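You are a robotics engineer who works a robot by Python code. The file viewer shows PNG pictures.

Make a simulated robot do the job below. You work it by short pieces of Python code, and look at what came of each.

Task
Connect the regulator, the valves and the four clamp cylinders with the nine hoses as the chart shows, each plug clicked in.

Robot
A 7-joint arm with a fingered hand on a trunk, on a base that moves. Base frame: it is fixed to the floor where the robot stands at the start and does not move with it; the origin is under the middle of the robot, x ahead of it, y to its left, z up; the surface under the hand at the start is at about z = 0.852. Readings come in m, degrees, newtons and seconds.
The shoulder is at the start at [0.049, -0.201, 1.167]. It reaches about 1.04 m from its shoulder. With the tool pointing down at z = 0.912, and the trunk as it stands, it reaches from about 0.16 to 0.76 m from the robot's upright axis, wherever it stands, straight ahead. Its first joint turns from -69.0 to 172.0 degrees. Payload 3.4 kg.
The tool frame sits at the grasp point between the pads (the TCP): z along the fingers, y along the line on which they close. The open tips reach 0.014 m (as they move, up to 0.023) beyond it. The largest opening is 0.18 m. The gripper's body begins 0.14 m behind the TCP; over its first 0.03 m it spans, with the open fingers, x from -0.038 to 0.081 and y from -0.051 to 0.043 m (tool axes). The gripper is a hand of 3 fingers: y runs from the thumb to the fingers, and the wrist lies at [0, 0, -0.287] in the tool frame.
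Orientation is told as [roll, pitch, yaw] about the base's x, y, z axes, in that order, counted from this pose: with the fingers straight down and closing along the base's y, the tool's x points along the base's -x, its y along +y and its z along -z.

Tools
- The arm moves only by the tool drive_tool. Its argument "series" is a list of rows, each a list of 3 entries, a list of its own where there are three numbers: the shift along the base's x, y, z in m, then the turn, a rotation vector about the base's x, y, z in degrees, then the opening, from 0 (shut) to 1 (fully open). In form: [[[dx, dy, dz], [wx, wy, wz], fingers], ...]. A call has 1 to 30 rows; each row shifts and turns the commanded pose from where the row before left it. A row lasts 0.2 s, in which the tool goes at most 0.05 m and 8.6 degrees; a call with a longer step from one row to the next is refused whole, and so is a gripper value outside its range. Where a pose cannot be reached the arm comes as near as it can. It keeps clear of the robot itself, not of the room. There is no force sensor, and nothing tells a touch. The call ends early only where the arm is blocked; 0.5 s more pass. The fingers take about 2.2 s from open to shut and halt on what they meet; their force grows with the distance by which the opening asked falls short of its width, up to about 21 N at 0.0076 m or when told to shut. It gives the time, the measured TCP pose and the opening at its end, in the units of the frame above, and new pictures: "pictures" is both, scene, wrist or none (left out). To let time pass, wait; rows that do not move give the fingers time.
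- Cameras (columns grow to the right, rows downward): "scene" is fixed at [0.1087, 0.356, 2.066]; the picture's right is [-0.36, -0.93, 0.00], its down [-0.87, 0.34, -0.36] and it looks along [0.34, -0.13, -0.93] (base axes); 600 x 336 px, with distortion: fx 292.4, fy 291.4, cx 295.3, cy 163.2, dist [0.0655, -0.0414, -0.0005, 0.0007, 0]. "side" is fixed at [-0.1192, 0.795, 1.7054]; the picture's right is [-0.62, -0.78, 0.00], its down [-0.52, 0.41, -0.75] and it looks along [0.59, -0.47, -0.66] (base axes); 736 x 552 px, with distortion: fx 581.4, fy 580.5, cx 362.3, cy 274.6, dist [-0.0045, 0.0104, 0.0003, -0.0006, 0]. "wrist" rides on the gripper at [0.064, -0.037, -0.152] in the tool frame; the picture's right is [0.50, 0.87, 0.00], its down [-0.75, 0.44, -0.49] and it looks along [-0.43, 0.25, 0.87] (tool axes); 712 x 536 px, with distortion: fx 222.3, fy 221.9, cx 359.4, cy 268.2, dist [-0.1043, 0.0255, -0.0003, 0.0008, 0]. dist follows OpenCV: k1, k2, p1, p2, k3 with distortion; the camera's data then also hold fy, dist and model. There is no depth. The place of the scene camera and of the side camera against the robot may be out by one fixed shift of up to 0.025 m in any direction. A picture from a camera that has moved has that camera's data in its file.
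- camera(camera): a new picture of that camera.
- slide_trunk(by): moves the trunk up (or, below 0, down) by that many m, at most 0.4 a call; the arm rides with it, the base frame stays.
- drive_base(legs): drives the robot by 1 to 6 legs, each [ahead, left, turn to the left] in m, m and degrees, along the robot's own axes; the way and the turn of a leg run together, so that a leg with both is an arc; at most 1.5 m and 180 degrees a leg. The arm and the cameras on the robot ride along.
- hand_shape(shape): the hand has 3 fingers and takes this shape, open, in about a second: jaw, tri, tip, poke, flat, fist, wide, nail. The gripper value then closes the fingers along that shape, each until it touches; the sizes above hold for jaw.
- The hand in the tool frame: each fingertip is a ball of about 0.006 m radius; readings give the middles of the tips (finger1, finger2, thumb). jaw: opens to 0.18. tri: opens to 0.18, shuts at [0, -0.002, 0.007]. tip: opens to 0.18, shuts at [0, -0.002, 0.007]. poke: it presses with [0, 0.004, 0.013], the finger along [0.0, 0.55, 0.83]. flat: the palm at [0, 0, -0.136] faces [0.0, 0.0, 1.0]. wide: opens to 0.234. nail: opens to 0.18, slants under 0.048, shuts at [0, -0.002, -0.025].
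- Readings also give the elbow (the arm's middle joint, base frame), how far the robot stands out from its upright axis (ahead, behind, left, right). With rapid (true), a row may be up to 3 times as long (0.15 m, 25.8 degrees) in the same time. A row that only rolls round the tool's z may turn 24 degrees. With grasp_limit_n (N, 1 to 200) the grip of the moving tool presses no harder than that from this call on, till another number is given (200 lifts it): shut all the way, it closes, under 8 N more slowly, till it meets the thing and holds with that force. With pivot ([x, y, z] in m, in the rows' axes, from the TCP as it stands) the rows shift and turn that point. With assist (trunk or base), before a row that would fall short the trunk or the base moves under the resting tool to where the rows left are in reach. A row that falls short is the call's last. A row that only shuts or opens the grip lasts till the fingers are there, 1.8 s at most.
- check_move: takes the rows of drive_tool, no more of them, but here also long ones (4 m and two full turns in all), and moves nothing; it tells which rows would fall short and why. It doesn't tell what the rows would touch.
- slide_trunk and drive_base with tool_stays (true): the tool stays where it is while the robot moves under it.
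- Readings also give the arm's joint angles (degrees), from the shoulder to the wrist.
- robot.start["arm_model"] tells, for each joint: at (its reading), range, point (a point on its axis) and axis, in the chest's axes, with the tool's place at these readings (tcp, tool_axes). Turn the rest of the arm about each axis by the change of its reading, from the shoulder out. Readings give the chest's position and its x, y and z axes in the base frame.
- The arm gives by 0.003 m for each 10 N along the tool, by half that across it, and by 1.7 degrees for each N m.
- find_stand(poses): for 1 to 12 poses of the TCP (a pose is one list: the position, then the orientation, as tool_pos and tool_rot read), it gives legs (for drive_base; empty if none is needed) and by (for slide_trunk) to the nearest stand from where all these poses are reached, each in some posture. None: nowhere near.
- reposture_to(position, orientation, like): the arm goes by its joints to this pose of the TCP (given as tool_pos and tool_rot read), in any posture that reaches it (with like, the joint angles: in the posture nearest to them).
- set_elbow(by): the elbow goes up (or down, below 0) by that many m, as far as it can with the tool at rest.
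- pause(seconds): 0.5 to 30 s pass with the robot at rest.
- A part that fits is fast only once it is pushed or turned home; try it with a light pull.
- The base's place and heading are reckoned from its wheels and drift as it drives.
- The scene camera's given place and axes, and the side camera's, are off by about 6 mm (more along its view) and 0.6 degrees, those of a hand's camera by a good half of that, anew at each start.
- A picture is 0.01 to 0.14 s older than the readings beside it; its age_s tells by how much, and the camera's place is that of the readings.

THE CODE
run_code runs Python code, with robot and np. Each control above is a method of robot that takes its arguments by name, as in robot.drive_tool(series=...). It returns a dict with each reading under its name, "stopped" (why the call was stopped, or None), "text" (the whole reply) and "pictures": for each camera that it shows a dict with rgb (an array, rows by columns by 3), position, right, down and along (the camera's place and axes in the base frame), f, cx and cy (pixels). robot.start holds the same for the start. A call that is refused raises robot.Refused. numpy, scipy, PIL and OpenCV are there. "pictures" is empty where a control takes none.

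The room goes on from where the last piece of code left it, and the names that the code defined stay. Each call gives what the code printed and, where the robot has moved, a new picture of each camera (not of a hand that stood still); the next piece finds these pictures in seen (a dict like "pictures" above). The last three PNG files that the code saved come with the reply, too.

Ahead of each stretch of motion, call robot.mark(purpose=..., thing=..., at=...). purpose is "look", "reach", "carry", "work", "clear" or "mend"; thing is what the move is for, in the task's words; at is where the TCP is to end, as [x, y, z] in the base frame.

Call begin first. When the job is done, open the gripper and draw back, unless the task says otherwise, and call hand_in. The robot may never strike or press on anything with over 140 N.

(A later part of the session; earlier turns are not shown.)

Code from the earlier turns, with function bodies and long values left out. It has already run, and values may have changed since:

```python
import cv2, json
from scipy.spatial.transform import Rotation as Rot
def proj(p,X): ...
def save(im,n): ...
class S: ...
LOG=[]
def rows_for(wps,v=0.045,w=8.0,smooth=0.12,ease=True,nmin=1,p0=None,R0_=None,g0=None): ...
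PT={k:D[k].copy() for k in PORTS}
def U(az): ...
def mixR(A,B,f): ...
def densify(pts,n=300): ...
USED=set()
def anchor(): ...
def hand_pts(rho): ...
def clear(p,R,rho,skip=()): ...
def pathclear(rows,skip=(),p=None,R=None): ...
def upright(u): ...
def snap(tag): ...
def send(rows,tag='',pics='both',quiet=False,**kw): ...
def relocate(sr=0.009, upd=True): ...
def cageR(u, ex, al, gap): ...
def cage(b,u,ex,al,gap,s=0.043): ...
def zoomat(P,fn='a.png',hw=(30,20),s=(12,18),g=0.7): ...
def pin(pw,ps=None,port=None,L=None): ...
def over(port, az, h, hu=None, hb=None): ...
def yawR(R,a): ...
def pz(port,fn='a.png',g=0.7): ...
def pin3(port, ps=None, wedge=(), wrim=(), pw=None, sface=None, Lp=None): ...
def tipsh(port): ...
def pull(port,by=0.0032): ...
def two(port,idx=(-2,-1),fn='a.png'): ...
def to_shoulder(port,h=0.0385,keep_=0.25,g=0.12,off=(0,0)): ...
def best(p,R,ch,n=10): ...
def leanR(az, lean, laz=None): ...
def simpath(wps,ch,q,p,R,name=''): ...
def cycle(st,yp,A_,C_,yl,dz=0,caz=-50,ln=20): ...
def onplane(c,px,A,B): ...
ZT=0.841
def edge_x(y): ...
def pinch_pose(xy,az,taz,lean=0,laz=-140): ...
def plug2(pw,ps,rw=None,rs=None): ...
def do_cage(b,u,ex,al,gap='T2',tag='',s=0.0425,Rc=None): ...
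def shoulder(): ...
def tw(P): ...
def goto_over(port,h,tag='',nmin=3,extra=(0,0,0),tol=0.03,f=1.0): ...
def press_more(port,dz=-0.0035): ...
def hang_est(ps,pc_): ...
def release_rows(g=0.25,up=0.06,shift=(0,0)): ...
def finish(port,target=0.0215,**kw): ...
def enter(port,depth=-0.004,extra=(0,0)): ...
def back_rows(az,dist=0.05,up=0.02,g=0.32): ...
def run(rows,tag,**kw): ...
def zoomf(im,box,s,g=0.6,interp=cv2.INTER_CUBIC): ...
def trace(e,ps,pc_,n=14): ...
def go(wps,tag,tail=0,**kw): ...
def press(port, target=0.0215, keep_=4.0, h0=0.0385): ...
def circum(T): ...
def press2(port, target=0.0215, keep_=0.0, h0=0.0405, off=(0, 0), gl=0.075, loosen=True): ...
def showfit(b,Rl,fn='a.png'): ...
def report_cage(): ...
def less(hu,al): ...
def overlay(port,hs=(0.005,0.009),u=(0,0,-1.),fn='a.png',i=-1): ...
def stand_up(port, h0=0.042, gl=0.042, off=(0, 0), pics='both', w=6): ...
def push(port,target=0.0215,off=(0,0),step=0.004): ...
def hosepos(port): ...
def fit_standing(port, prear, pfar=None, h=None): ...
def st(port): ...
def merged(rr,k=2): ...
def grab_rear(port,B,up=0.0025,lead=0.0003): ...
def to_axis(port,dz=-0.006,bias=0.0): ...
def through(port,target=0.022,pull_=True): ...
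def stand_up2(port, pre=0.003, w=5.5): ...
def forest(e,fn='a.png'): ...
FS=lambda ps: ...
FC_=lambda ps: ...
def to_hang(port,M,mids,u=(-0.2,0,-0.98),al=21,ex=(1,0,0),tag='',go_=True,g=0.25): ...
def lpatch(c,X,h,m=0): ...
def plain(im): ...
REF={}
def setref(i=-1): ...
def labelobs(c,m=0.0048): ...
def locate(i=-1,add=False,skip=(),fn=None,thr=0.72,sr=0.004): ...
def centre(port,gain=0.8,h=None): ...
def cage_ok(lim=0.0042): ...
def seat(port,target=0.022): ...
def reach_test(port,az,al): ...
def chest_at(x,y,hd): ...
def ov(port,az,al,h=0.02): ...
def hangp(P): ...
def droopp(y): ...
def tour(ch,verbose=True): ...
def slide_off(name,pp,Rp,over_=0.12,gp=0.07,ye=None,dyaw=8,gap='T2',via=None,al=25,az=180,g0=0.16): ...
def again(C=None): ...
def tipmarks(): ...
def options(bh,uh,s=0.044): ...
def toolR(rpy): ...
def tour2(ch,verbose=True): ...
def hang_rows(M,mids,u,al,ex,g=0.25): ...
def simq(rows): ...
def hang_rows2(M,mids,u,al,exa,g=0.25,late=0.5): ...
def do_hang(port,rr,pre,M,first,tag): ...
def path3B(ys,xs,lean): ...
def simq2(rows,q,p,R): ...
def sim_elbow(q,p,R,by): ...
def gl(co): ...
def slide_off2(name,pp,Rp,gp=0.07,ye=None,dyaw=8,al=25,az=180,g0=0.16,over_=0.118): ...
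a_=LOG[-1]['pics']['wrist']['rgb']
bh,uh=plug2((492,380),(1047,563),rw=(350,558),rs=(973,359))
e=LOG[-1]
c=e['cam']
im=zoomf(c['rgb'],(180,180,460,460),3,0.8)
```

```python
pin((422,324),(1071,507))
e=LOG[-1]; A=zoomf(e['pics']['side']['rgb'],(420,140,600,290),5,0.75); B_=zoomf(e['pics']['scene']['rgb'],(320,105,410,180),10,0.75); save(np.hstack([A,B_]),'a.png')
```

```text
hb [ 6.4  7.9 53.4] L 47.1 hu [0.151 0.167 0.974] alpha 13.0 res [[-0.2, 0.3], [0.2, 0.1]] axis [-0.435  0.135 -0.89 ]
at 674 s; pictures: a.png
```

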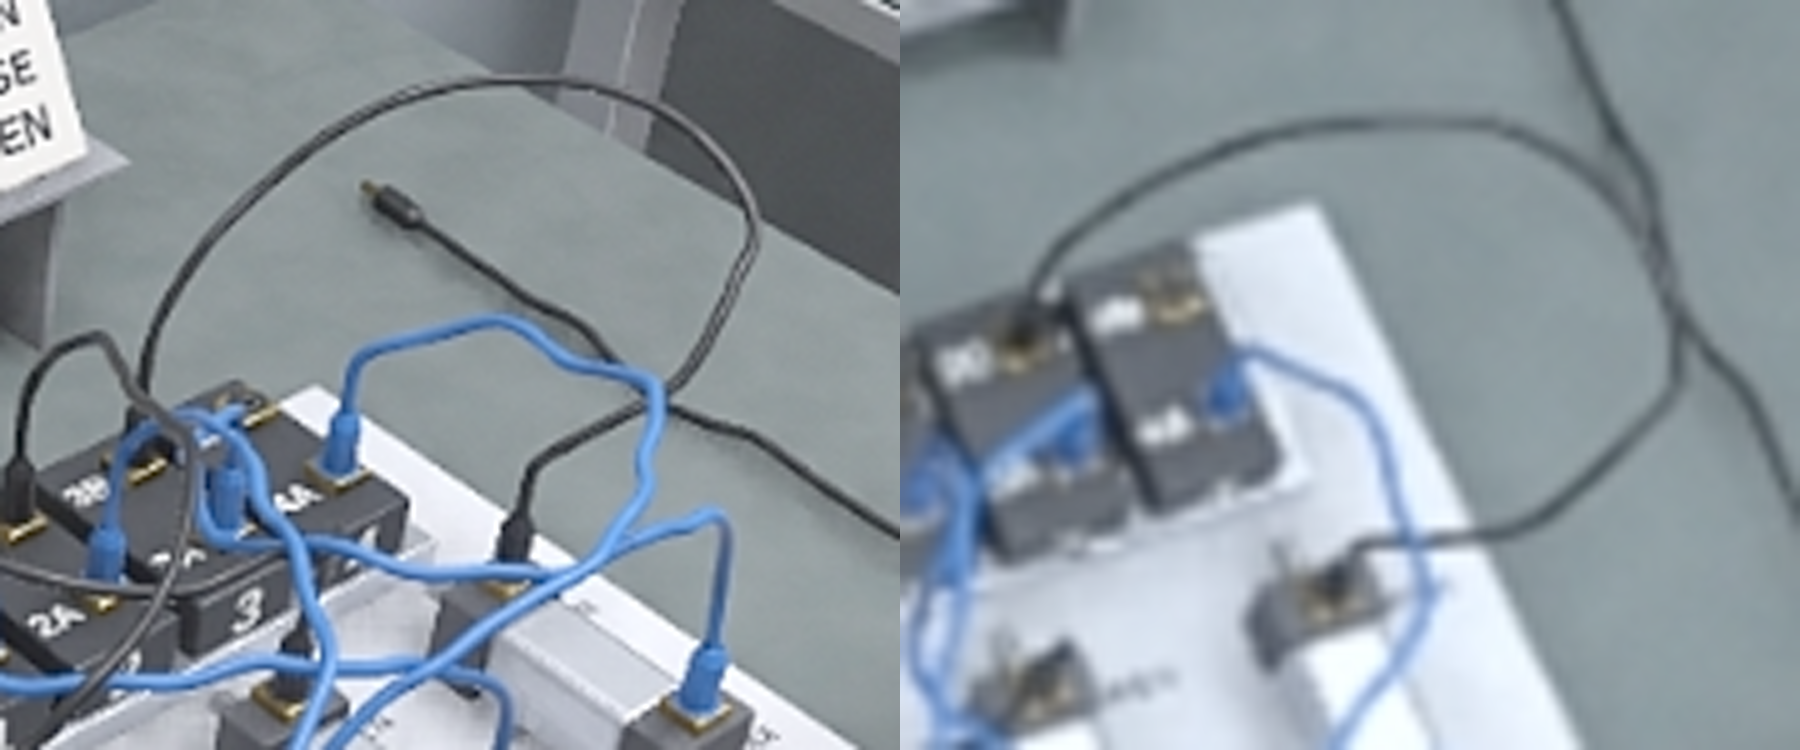

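```python
FS_old,FC_old=FS,FC_
FS=lambda ps:(np.array(ps,float)+.5)/5-.5+[420,140]
FC_=lambda ps:(np.array(ps,float)-[900,0]+.5)/10-.5+[320,105]
L3=trace(e,[(140,400),(152,335),(205,245),(280,168),(380,105),(470,82),(570,82),(660,108),(725,165),(755,235),(728,305),(680,385),(610,422),(535,465),(520,510)],[(1025,310),(1050,260),(1120,195),(1220,148),(1330,124),(1440,120),(1540,137),(1615,195),(1660,280),(1675,380),(1620,450),(1530,525),(1440,538),(1360,545),(1340,575)],n=18); print(L3.round(3))
FS,FC_=FS_old,FC_old
```

```text
length 0.508
[[ 0.575  0.015  0.95 ]
 [ 0.58   0.001  0.975]
 [ 0.581 -0.018  0.998]
 [ 0.577 -0.037  1.02 ]
 [ 0.567 -0.055  1.042]
 [ 0.557 -0.078  1.058]
 [ 0.546 -0.105  1.064]
 [ 0.534 -0.132  1.066]
 [ 0.515 -0.155  1.066]
 [ 0.488 -0.168  1.067]
 [ 0.459 -0.17   1.065]
 [ 0.431 -0.17   1.053]
 [ 0.41  -0.158  1.037]
 [ 0.397 -0.132  1.03 ]
 [ 0.392 -0.11   1.013]
 [ 0.399 -0.092  0.991]
 [ 0.411 -0.068  0.977]
 [ 0.417 -0.053  0.953]]
at 674 s; pictures: none, as the robot has not moved
```

```python
anchor(); pI,RI=over('4B',138,0.022,hu=less(np.array([0.8,0.6,1]),15),hb=np.array([0.009,0.007,0.052]))
robot.mark(purpose='carry',thing='black hose plug to valve 4B',at=pI.tolist())
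top=np.array([0.15,-0.305,1.335])
r=go([(S.p+[-0.015,-0.003,0.08],S.R,None,0.03),((0.15,-0.30,1.05),leanR(-40,8,tw(top))),(top,leanR(0,15,tw(top)),None,0.033)],'k3 top',smooth=0.1,tail=2)
report_cage()
```

```text
least clearance 18.4 mm ('table', 61) row 0 of 17
sim n 17 q [ 62. 138. -44. 101. -76. 101. -19.] worst 0.0001 margin 9 elbow [-0.21 -0.18  1.49]
t 678.9 stop None pos [ 0.1474 -0.3047  1.3334] err [-2.6  0.3 -1.6] rot [-0.1  0.2  0.1] w 0.0017 q [62, 139, -44, 102, -75, 100, -19] tips [[4.6, 2.5, 7.0], [-9.6, 5.1, 7.8], [-0.2, -7.1, 8.2]]
  tips [[4.6, 2.5, 7.0], [-9.6, 5.1, 7.8], [-0.2, -7.1, 8.2]] circ [-3.1  0.4] 8.0
at 679 s; pictures: scene, wrist, side
```

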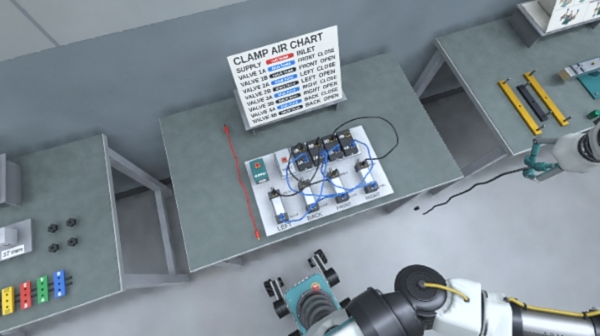

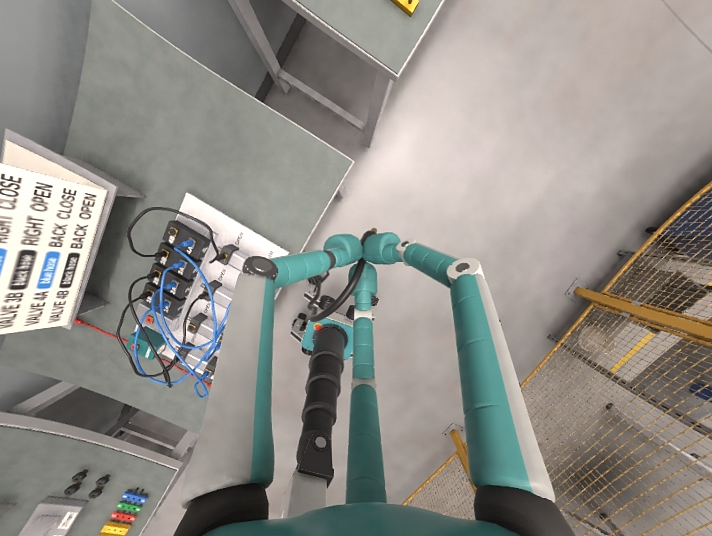

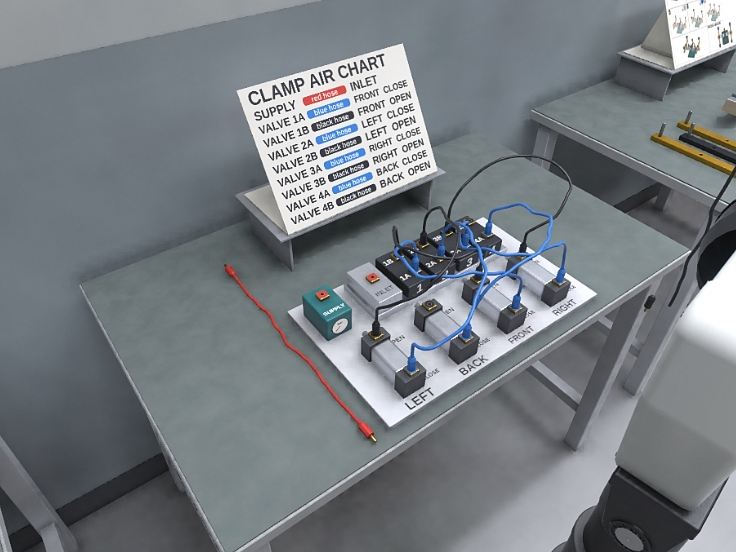

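```python
anchor()
Rl_=leanR(138,0)
wps=[((0.14,-0.28,1.2),leanR(55,8,tw(top))),((0.15,-0.21,1.07),leanR(112,0)),((0.28,-0.19,1.0),leanR(130,0),None,0.035),((0.43,-0.24,0.992),Rl_,None,0.035),((0.54,-0.222,0.99),Rl_,None,0.035),((0.592,-0.14,0.99),mixR(Rl_,RI,0.4),None,0.028),(pI,RI,None,0.02)]
rr=rows_for(wps,smooth=0.1); pathclear(rr); Q,E=simq(rr); print(E.max(),Q.min(0).round(),Q.max(0).round(),Q[-1].round()); o=robot.check_move(series=merged(rr)+[[[0,0,-0.04],[0,0,0],S.g]]); print(len(rr),o['text'][:300])
p_=S.p.copy(); R_=S.R.copy(); out=[]
for d,wv,g in rr:
    p_=p_+d; R_=Rot.from_rotvec(np.radians(wv)).as_matrix()@R_; X,r_=hand_pts(0.008); X=X@R_.T+p_; out.append(round((np.linalg.norm(X[:,None]-densify(L3,80)[None],axis=2).min(1)-r_).min()*1e3))
print(out)
ims=[]
for i in range(6):
    pc_=robot.camera(camera='scene')['pictures']['scene']; ims.append(zoomf(pc_['rgb'],(395,165,475,245),4,0.8))
save(np.vstack([np.hstack(ims[:3]),np.hstack(ims[3:])]),'a.png')
```

```text
least clearance 58.9 mm ('p4B', 0) row 34 of 35
0.00013455947764397634 [  63.   46.  -90.   41.  -93.   78. -146.] [ 83. 138. -45. 118. -76. 100. -23.] [  83.   46.  -90.   41.  -92.   98. -136.]
35 every row is in reach
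fingertips at the last pose, as now bent (base frame): [[0.58, -0.051, 0.939], [0.573, -0.063, 0.939], [0.569, -0.048, 0.94]]
[399, 385, 371, 357, 344, 332, 321, 310, 299, 290, 282, 265, 250, 235, 213, 180, 145, 110, 78, 54, 37, 33, 40, 30, 17, 12, 5, -2, -3, 0, -2, -3, 4, 13, 17]
at 684 s; pictures: scene, wrist, side, a.png
```

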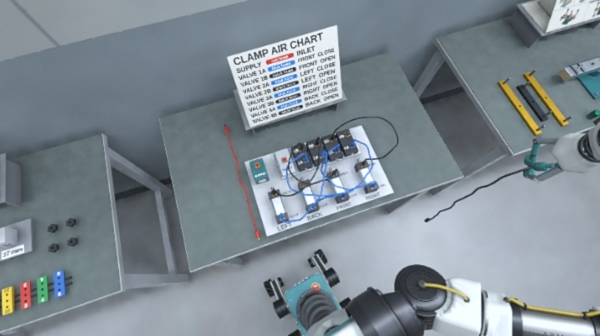

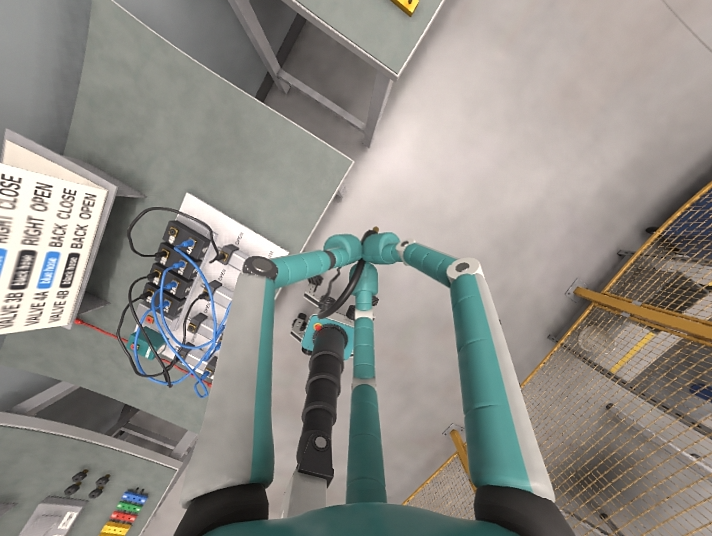

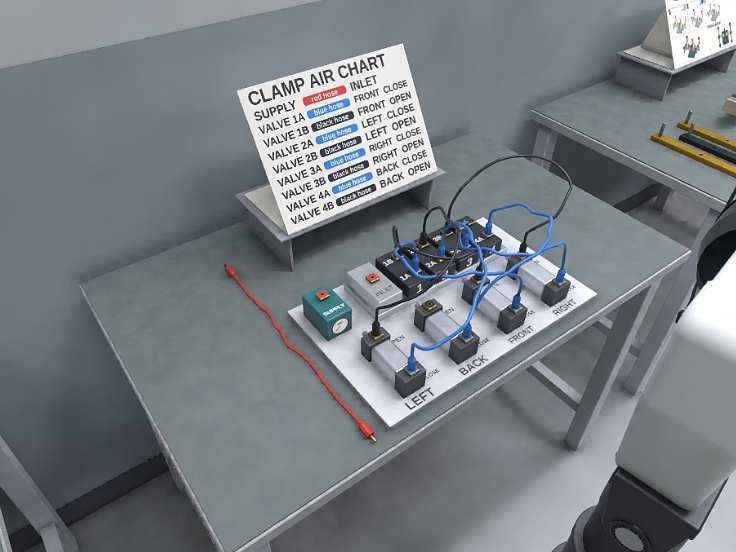

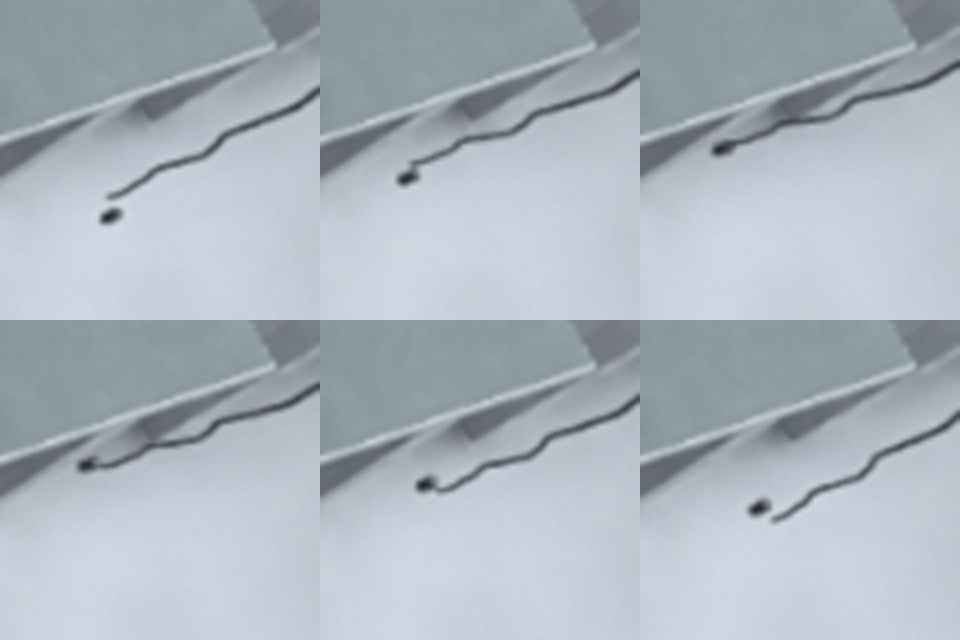

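```python
send(rr[:12],'',pics=None,quiet=True); r=send(rr[12:]+[[[0,0,0],[0,0,0],S.g]],'above 4B')
REF.clear(); locate(); setref(); pz('4B')
```

```text
t 696.3 stop None pos [ 0.5771 -0.0539  0.9864] err [2.8 0.  1. ] rot [ 0.  -0.2 -0.2] w 0.0017 q [84, 48, -91, 44, -91, 97, -134] tips [[5.6, 2.8, 6.2], [-8.1, 5.7, 8.0], [-0.2, -7.1, 8.2]]
  located: TOO FEW marks ['4B']
  label references ['2Al', '3Al', '4Al', '3Bl', '4Bl']
  predicted ball px [437 294]  predicted ball px [1082  469]
at 697 s; pictures: scene, wrist, side, a.png
```

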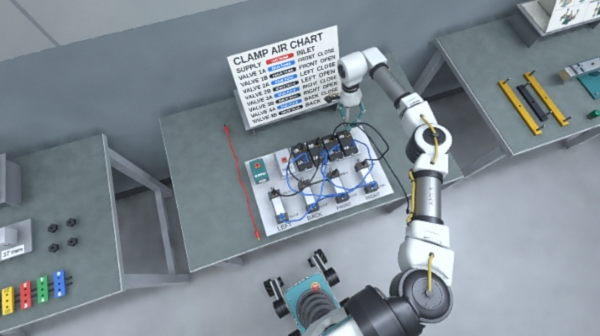

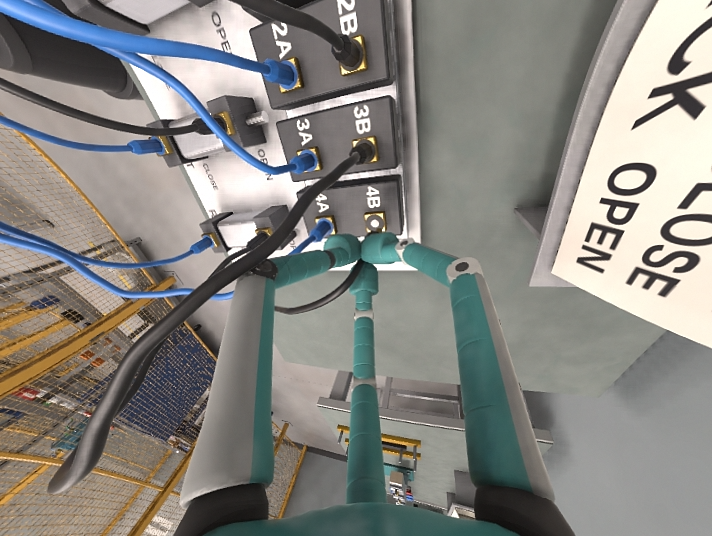

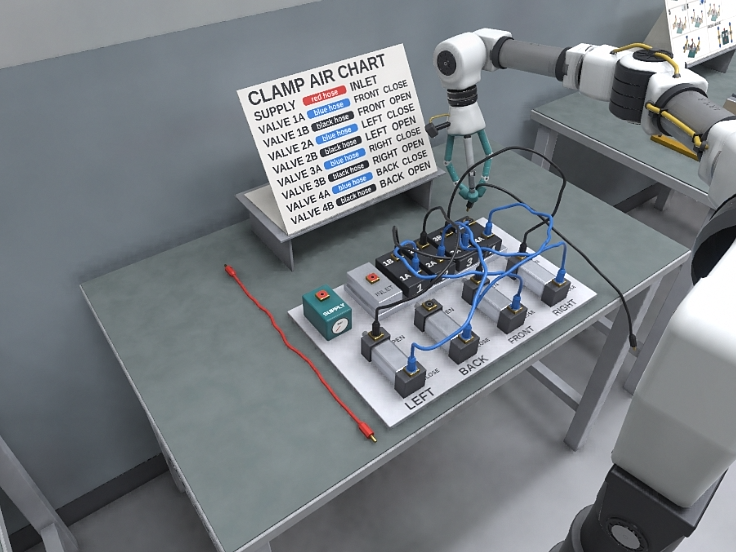

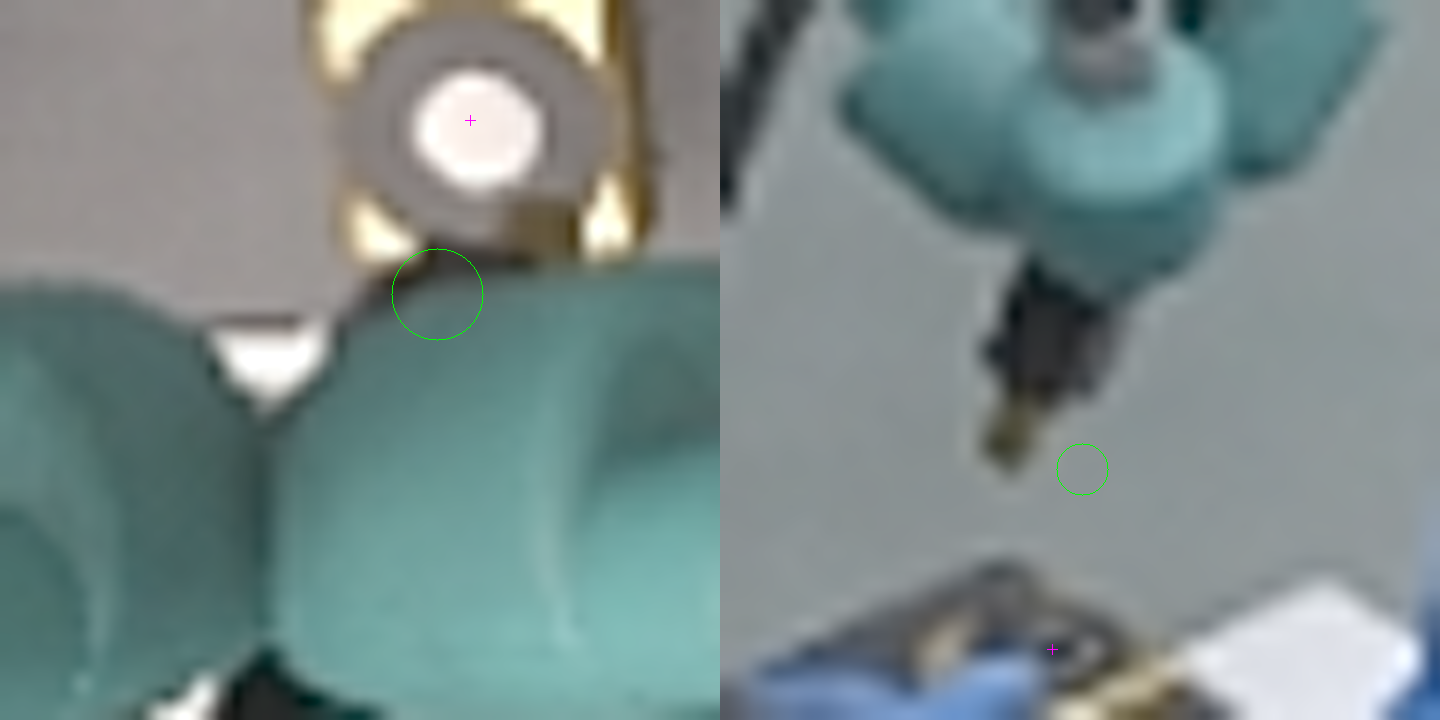

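```python
idx={e['tag']:i for i,e in enumerate(LOG)}
def refs_from(tags):
    acc={}
    for t in tags:
        setref(idx[t]); acc.update({k:v for k,v in REF.items() if k not in acc})
    REF.clear(); REF.update(acc)
refs_from(['above 2B','above RO','above 3B']); locate(); setref(); pz('4B')
```

```text
label references ['1Bl', '2Bl', '3Bl', '4Bl', 'inl']
  label references ['BCc', 'FCn2', 'FCc', 'RCn1', 'FOo', '4Al', '4Bl']
  label references ['2Al', '1Bl', '2Bl', '3Bl', 'inl']
  located with 4B 3Bl 4Bl 4Al res 0.81 tcp-S.p [2.8 1.  2.2] rot [-0.03 -0.21 -0.24]
  label references ['3Al', '4Al', '3Bl', '4Bl']
  predicted ball px [437 294]  predicted ball px [1077  470]
at 697 s; pictures: a.png
```

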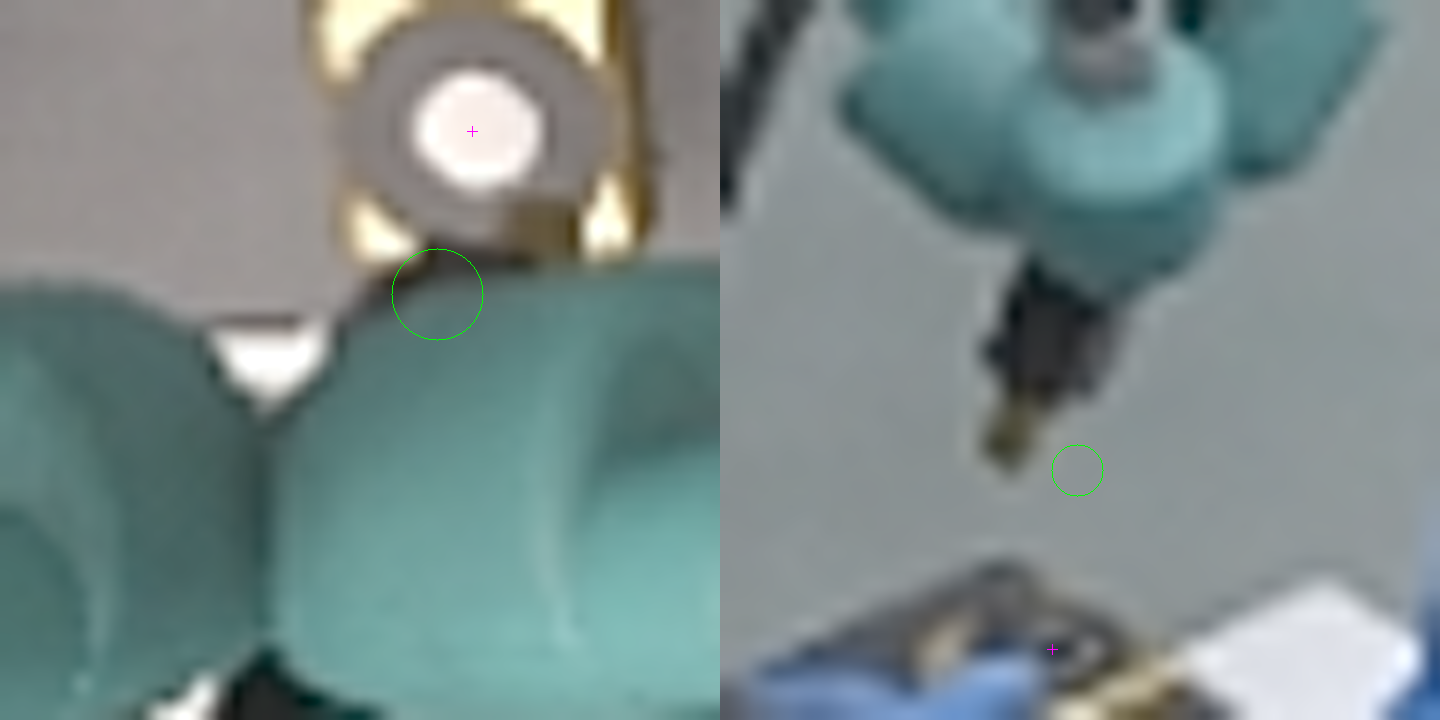

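```python
pin3('4B',pw=(542,243),ps=(1006,446))
e=LOG[-1]; p,R=e['tcp']
for f in (0.8,0.65):
    u=R@S.hu; R2=Rot.from_rotvec(f*np.radians(upright(u))).as_matrix()@R; p2=PT['4B']+[0,0,0.0055]-R2@S.hb
    rr=rows_for([(p2,R2),(p2-[0,0,0.02],R2)]); Q,E=simq(rr); print(f,R2[:,2].round(2),Q[-1].round(),robot.check_move(series=merged(rr,1))['text'][:30],clear(p2,R2,0.01))
```

```text
hb [13.7 11.2 50.4] L 47.1 alpha 23.4 axis [ 0.143  0.044 -0.989] ball-port [ 9.4  1.8 24.2] sd [0.34 0.46 0.82] res [-0.0, -0.0, -0.0, 0.3, -0.3, 0.1, -0.3]
0.8 [-0.36 -0.09 -0.93] [  81.   37.  -94.   26.  -91.  100. -142.] every row is in reach
fingerti (np.float64(0.042194623748800404), 'p4B', 0)
0.65 [-0.34 -0.08 -0.94] [  81.   40.  -94.   30.  -91.   99. -140.] every row is in reach
fingerti (np.float64(0.042384584570978885), 'p4B', 0)
at 697 s; pictures: scene, wrist, side
```

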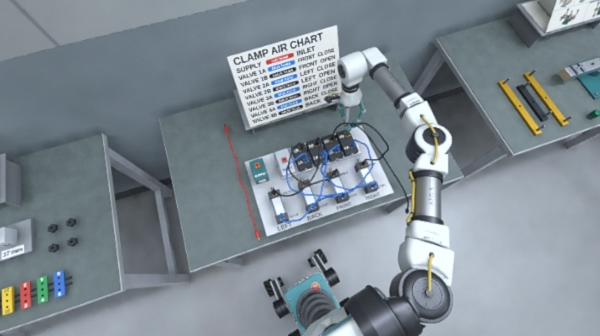

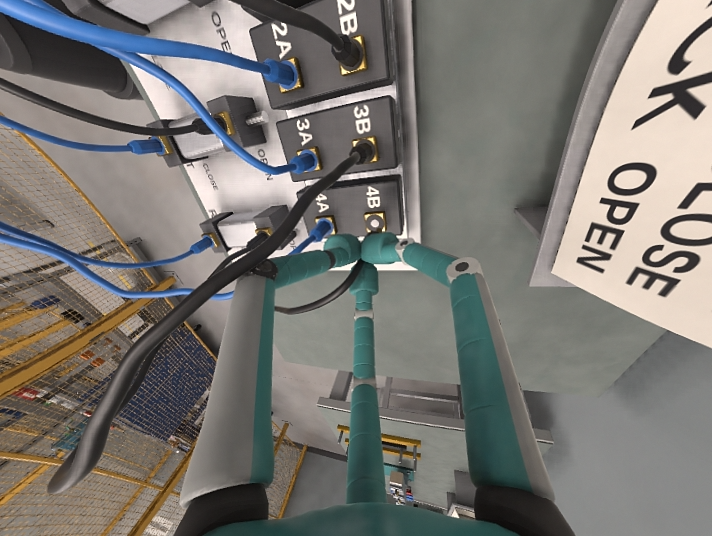

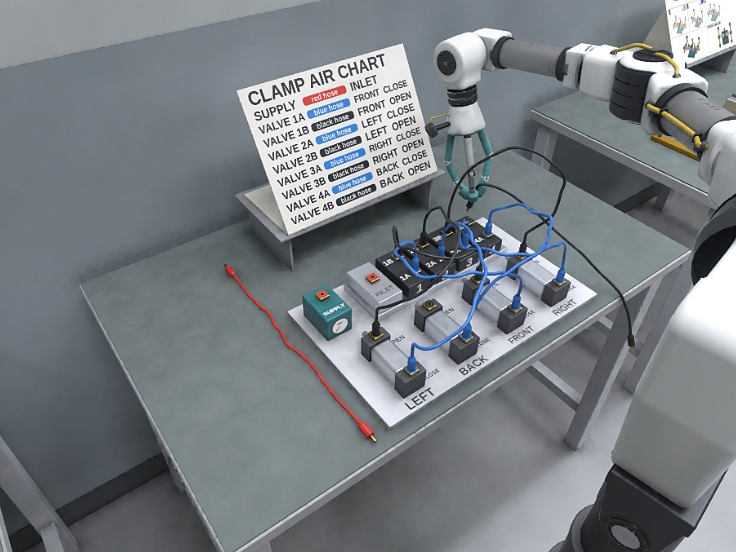

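```python
goto_over('4B',0.0055,f=0.75)
```

```text
t 698.7 stop None pos [ 0.5734 -0.0542  0.9668] err [-0.  -1.3 -2.3] rot [ 0.1 -0.   0.4] w 0.0017 q [83, 40, -93, 32, -92, 101, -140] tips [[5.6, 2.8, 6.2], [-8.1, 5.7, 8.0], [-0.2, -7.1, 8.2]]
  located with 3Al 4Al 3Bl 4Bl res 0.08 tcp-S.p [ 0.7 -0.8 -0.1] rot [-0.08  0.04  0.36]
  ball-port [ 0.6 -0.9  5.5] axis [ 0.035  0.01  -0.999]
  predicted ball px [468 271]  predicted ball px [1079  465]
at 699 s; pictures: scene, wrist, side, a.png
```

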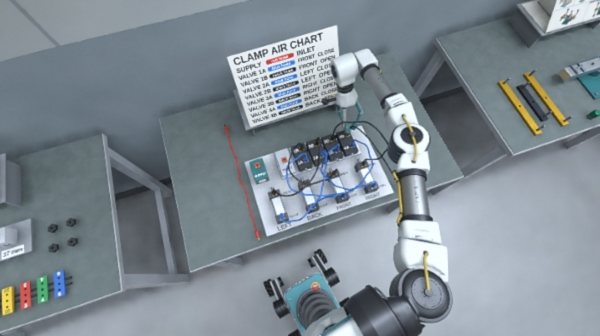

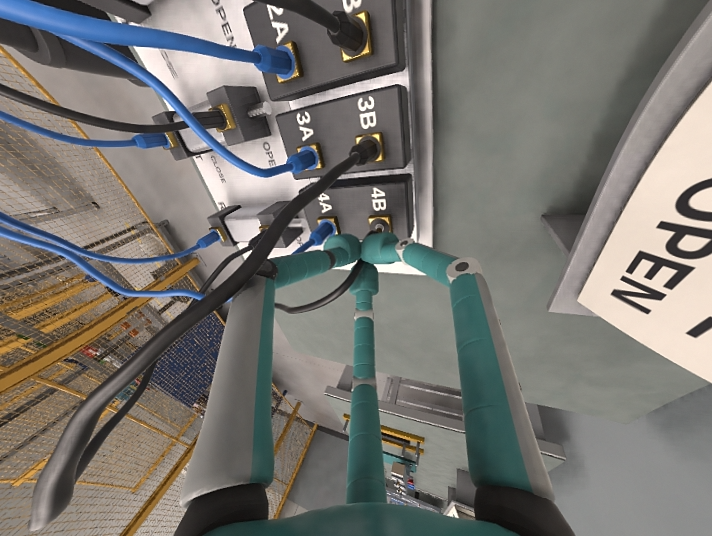

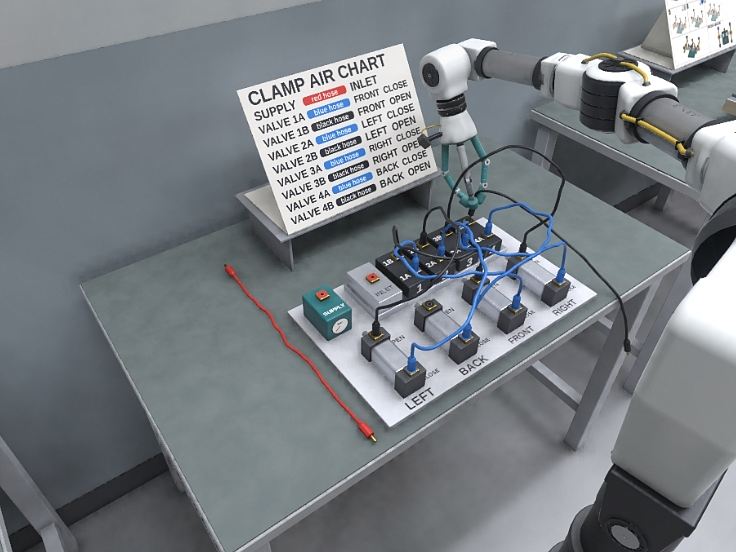

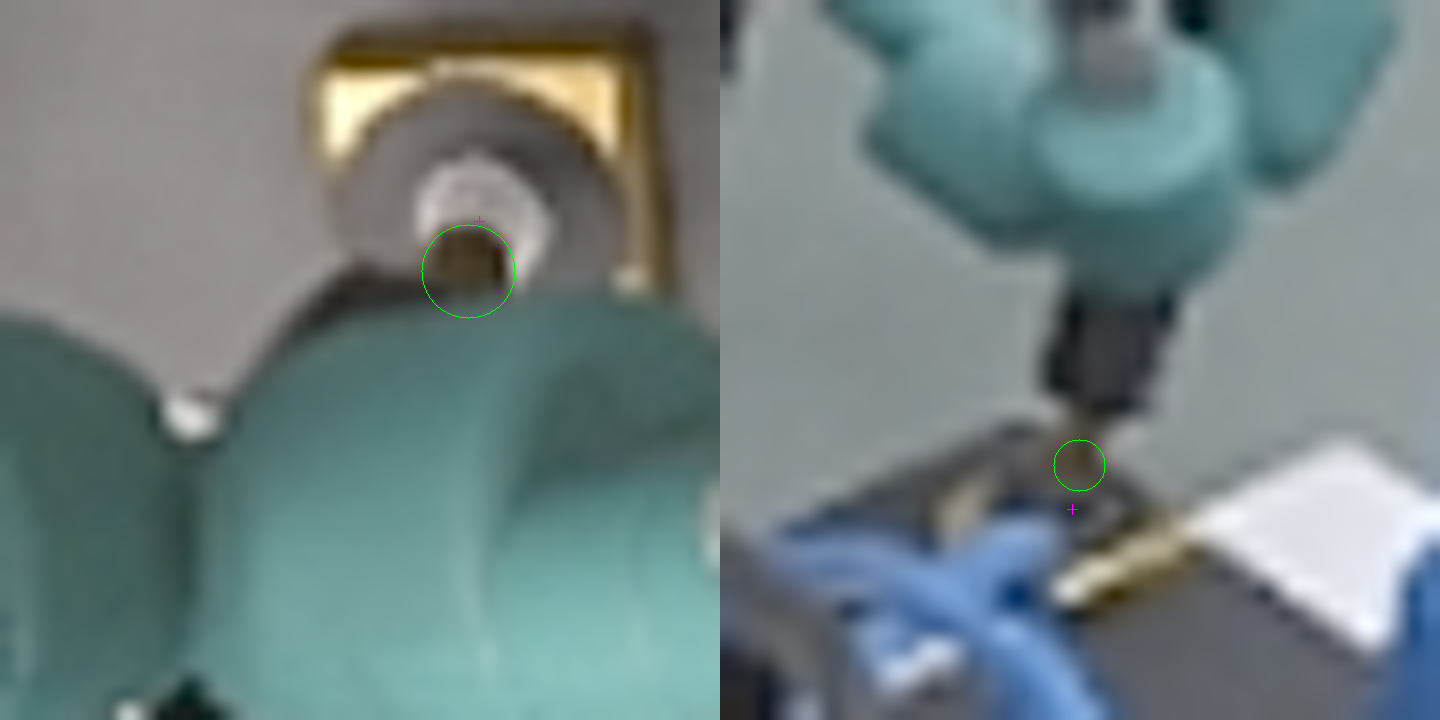

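```python
robot.mark(purpose='work',thing='press black plug into valve 4B',at=(PT['4B']+[0,0,0.038]).tolist())
enter('4B',depth=-0.007,extra=(0.0003,0)); print((np.array(S.r['fingertips'])*1e3).round(1).tolist()); pz('4B')
```

```text
located with 3Al 4Al 3Bl 4Bl res 0.05 tcp-S.p [0.1 0.1 1.7] rot [ 0.1  -0.09 -0.14]
  entered: ball-port [ 0.5  0.2 -5.3] give 1.7
[[5.6, 2.8, 6.2], [-8.1, 5.7, 8.0], [-0.2, -7.1, 8.2]]
  predicted ball px [468 271]  predicted ball px [1062  465]
at 701 s; pictures: scene, wrist, side, a.png
```

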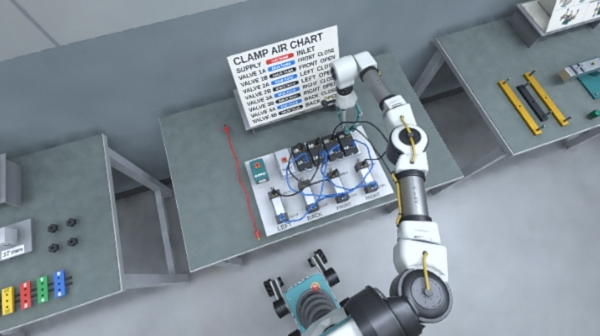

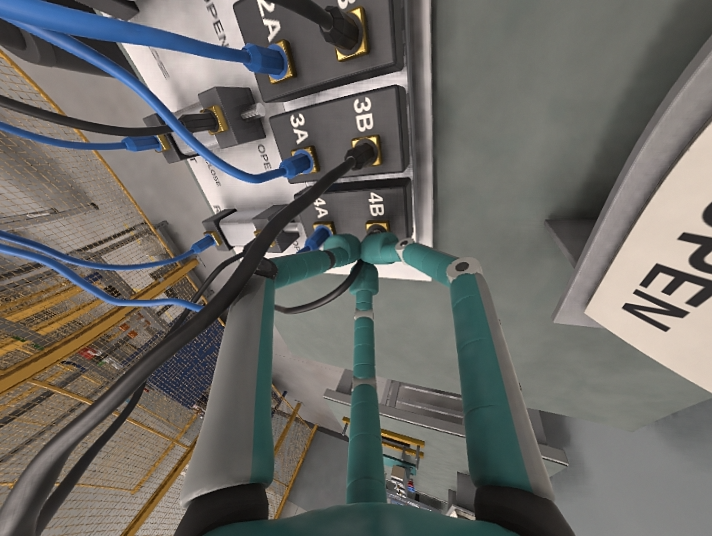

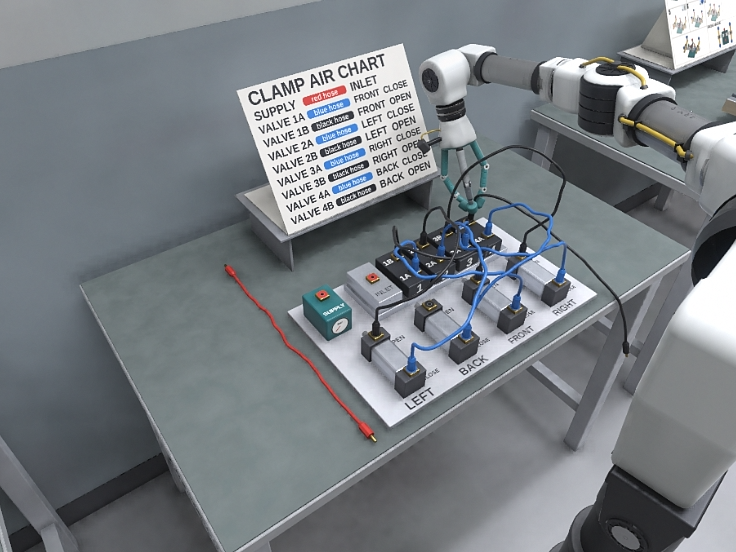

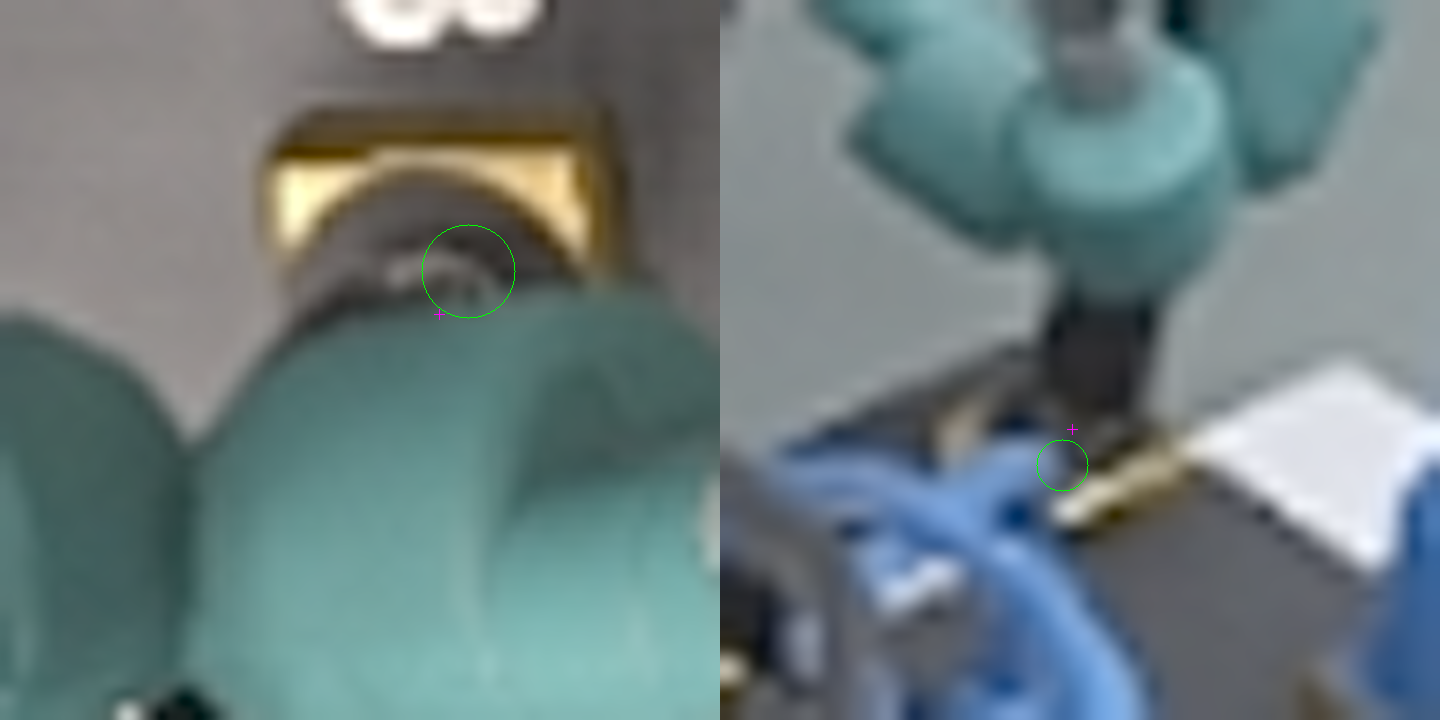

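```python
seat('4B')
```

```text
located with 3Al 3Bl 4Bl res 0.1 tcp-S.p [-1.6  0.3  2.2] rot [ 0.13  0.23 -0.41]
  hose [-1.7  0.3 40.2] tips [-0.8  2.2 40.7] give 2.2 [[5.6, 2.8, 6.2], [-8.1, 5.7, 8.0], [-0.2, -7.1, 8.2]] circ [-2.   0.6] 7.9
  located with 3Al 4Al 3Bl 4Bl res 0.06 tcp-S.p [-1.9  1.2  4.5] rot [ 0.15  0.24 -0.42]
  hose [-0.3  0.6 34.6] tips [ 0.6  2.8 35. ] give 4.5 [[5.6, 2.8, 6.2], [-7.5, 7.0, 8.0], [-0.2, -7.1, 8.2]] circ [-2.3  0.8] 8.1
  located with 3Al 4Al 3Bl 4Bl res 0.06 tcp-S.p [-1.9  1.7 11. ] rot [ 0.33  0.05 -0.41]
  hose [-1.7  0.2 32.9] tips [ 0.8  2.9 33. ] give 11.0 [[4.0, 2.5, 6.2], [-7.5, 7.0, 8.0], [0.4, -7.2, 7.1]] circ [-3.7 -0.2] 8.1
  located with 3Al 4Al 3Bl 4Bl res 0.07 tcp-S.p [-1.3  1.  -2.8] rot [ 0.28  0.47 -0.32]
  pulled: tips [ 1.4  2.2 35.7] give -2.8 mm
[[4.0, 2.5, 6.2], [-8.2, 5.9, 8.2], [-0.2, -7.3, 8.5]]
at 706 s; pictures: scene, wrist, side, b.png, a.png
```

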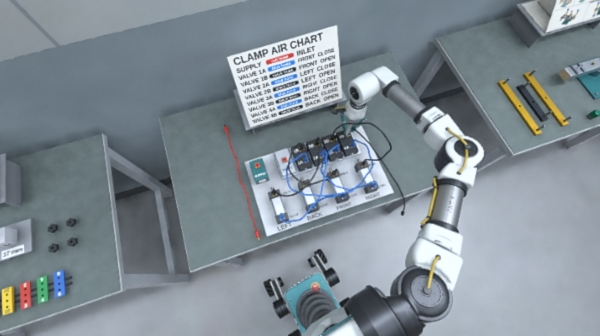

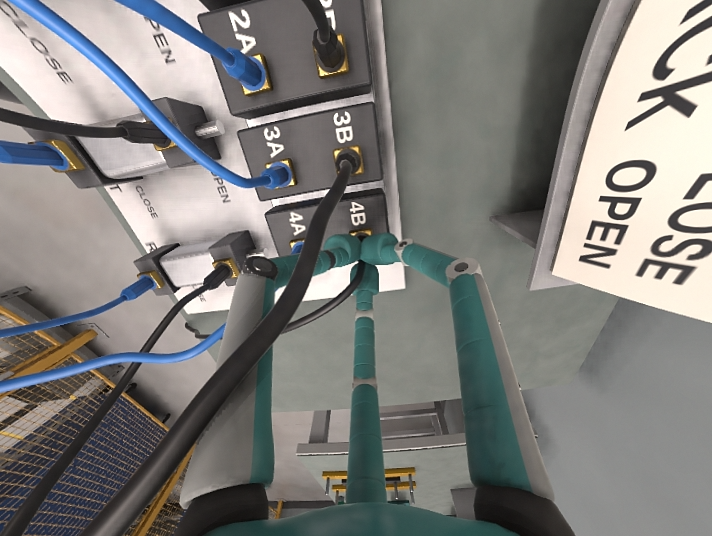

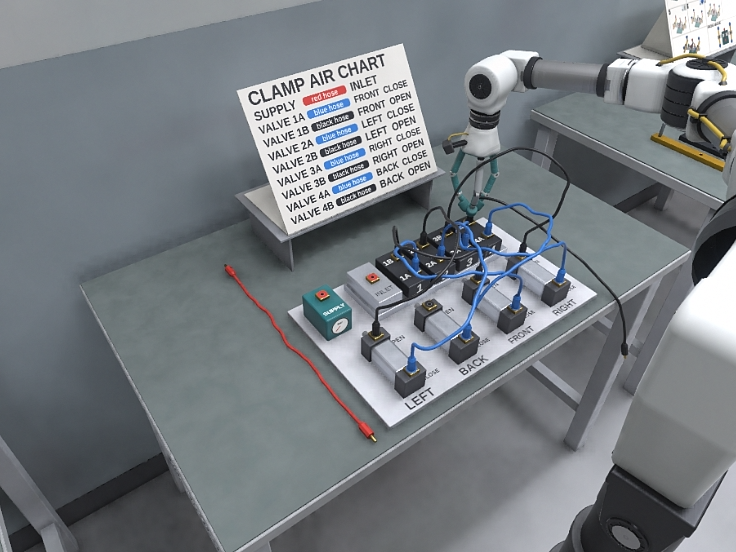

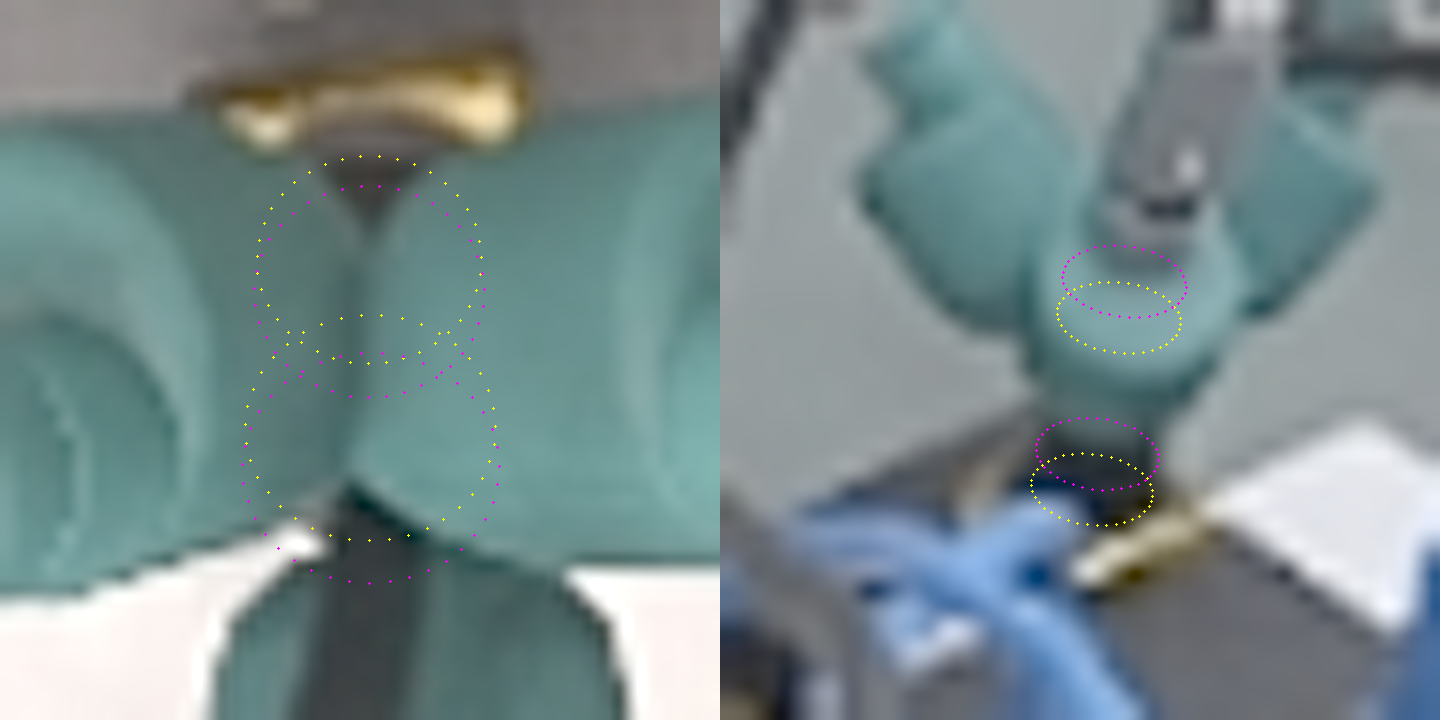

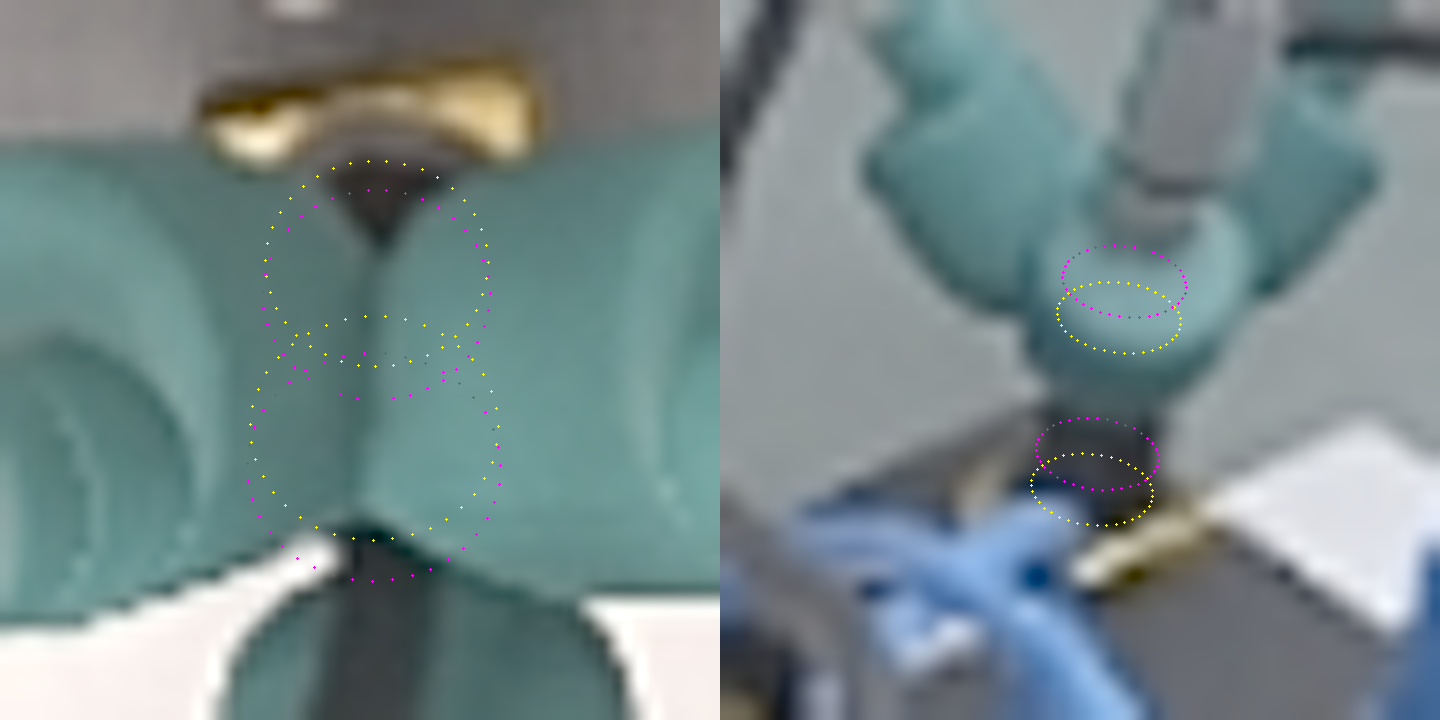

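```python
USED.add('4B'); anchor()
e=snap('after 4B'); e['cam']=LOG[-2]['cam']; e['tcp']=LOG[-2]['tcp']
a=zoomf(e['pics']['side']['rgb'],(605,325,645,365),18,0.8); b=zoomf(e['pics']['scene']['rgb'],(383,188,423,228),18,0.8); save(np.hstack([a,b]),'a.png')
```

```text
at 706 s; pictures: a.png
```

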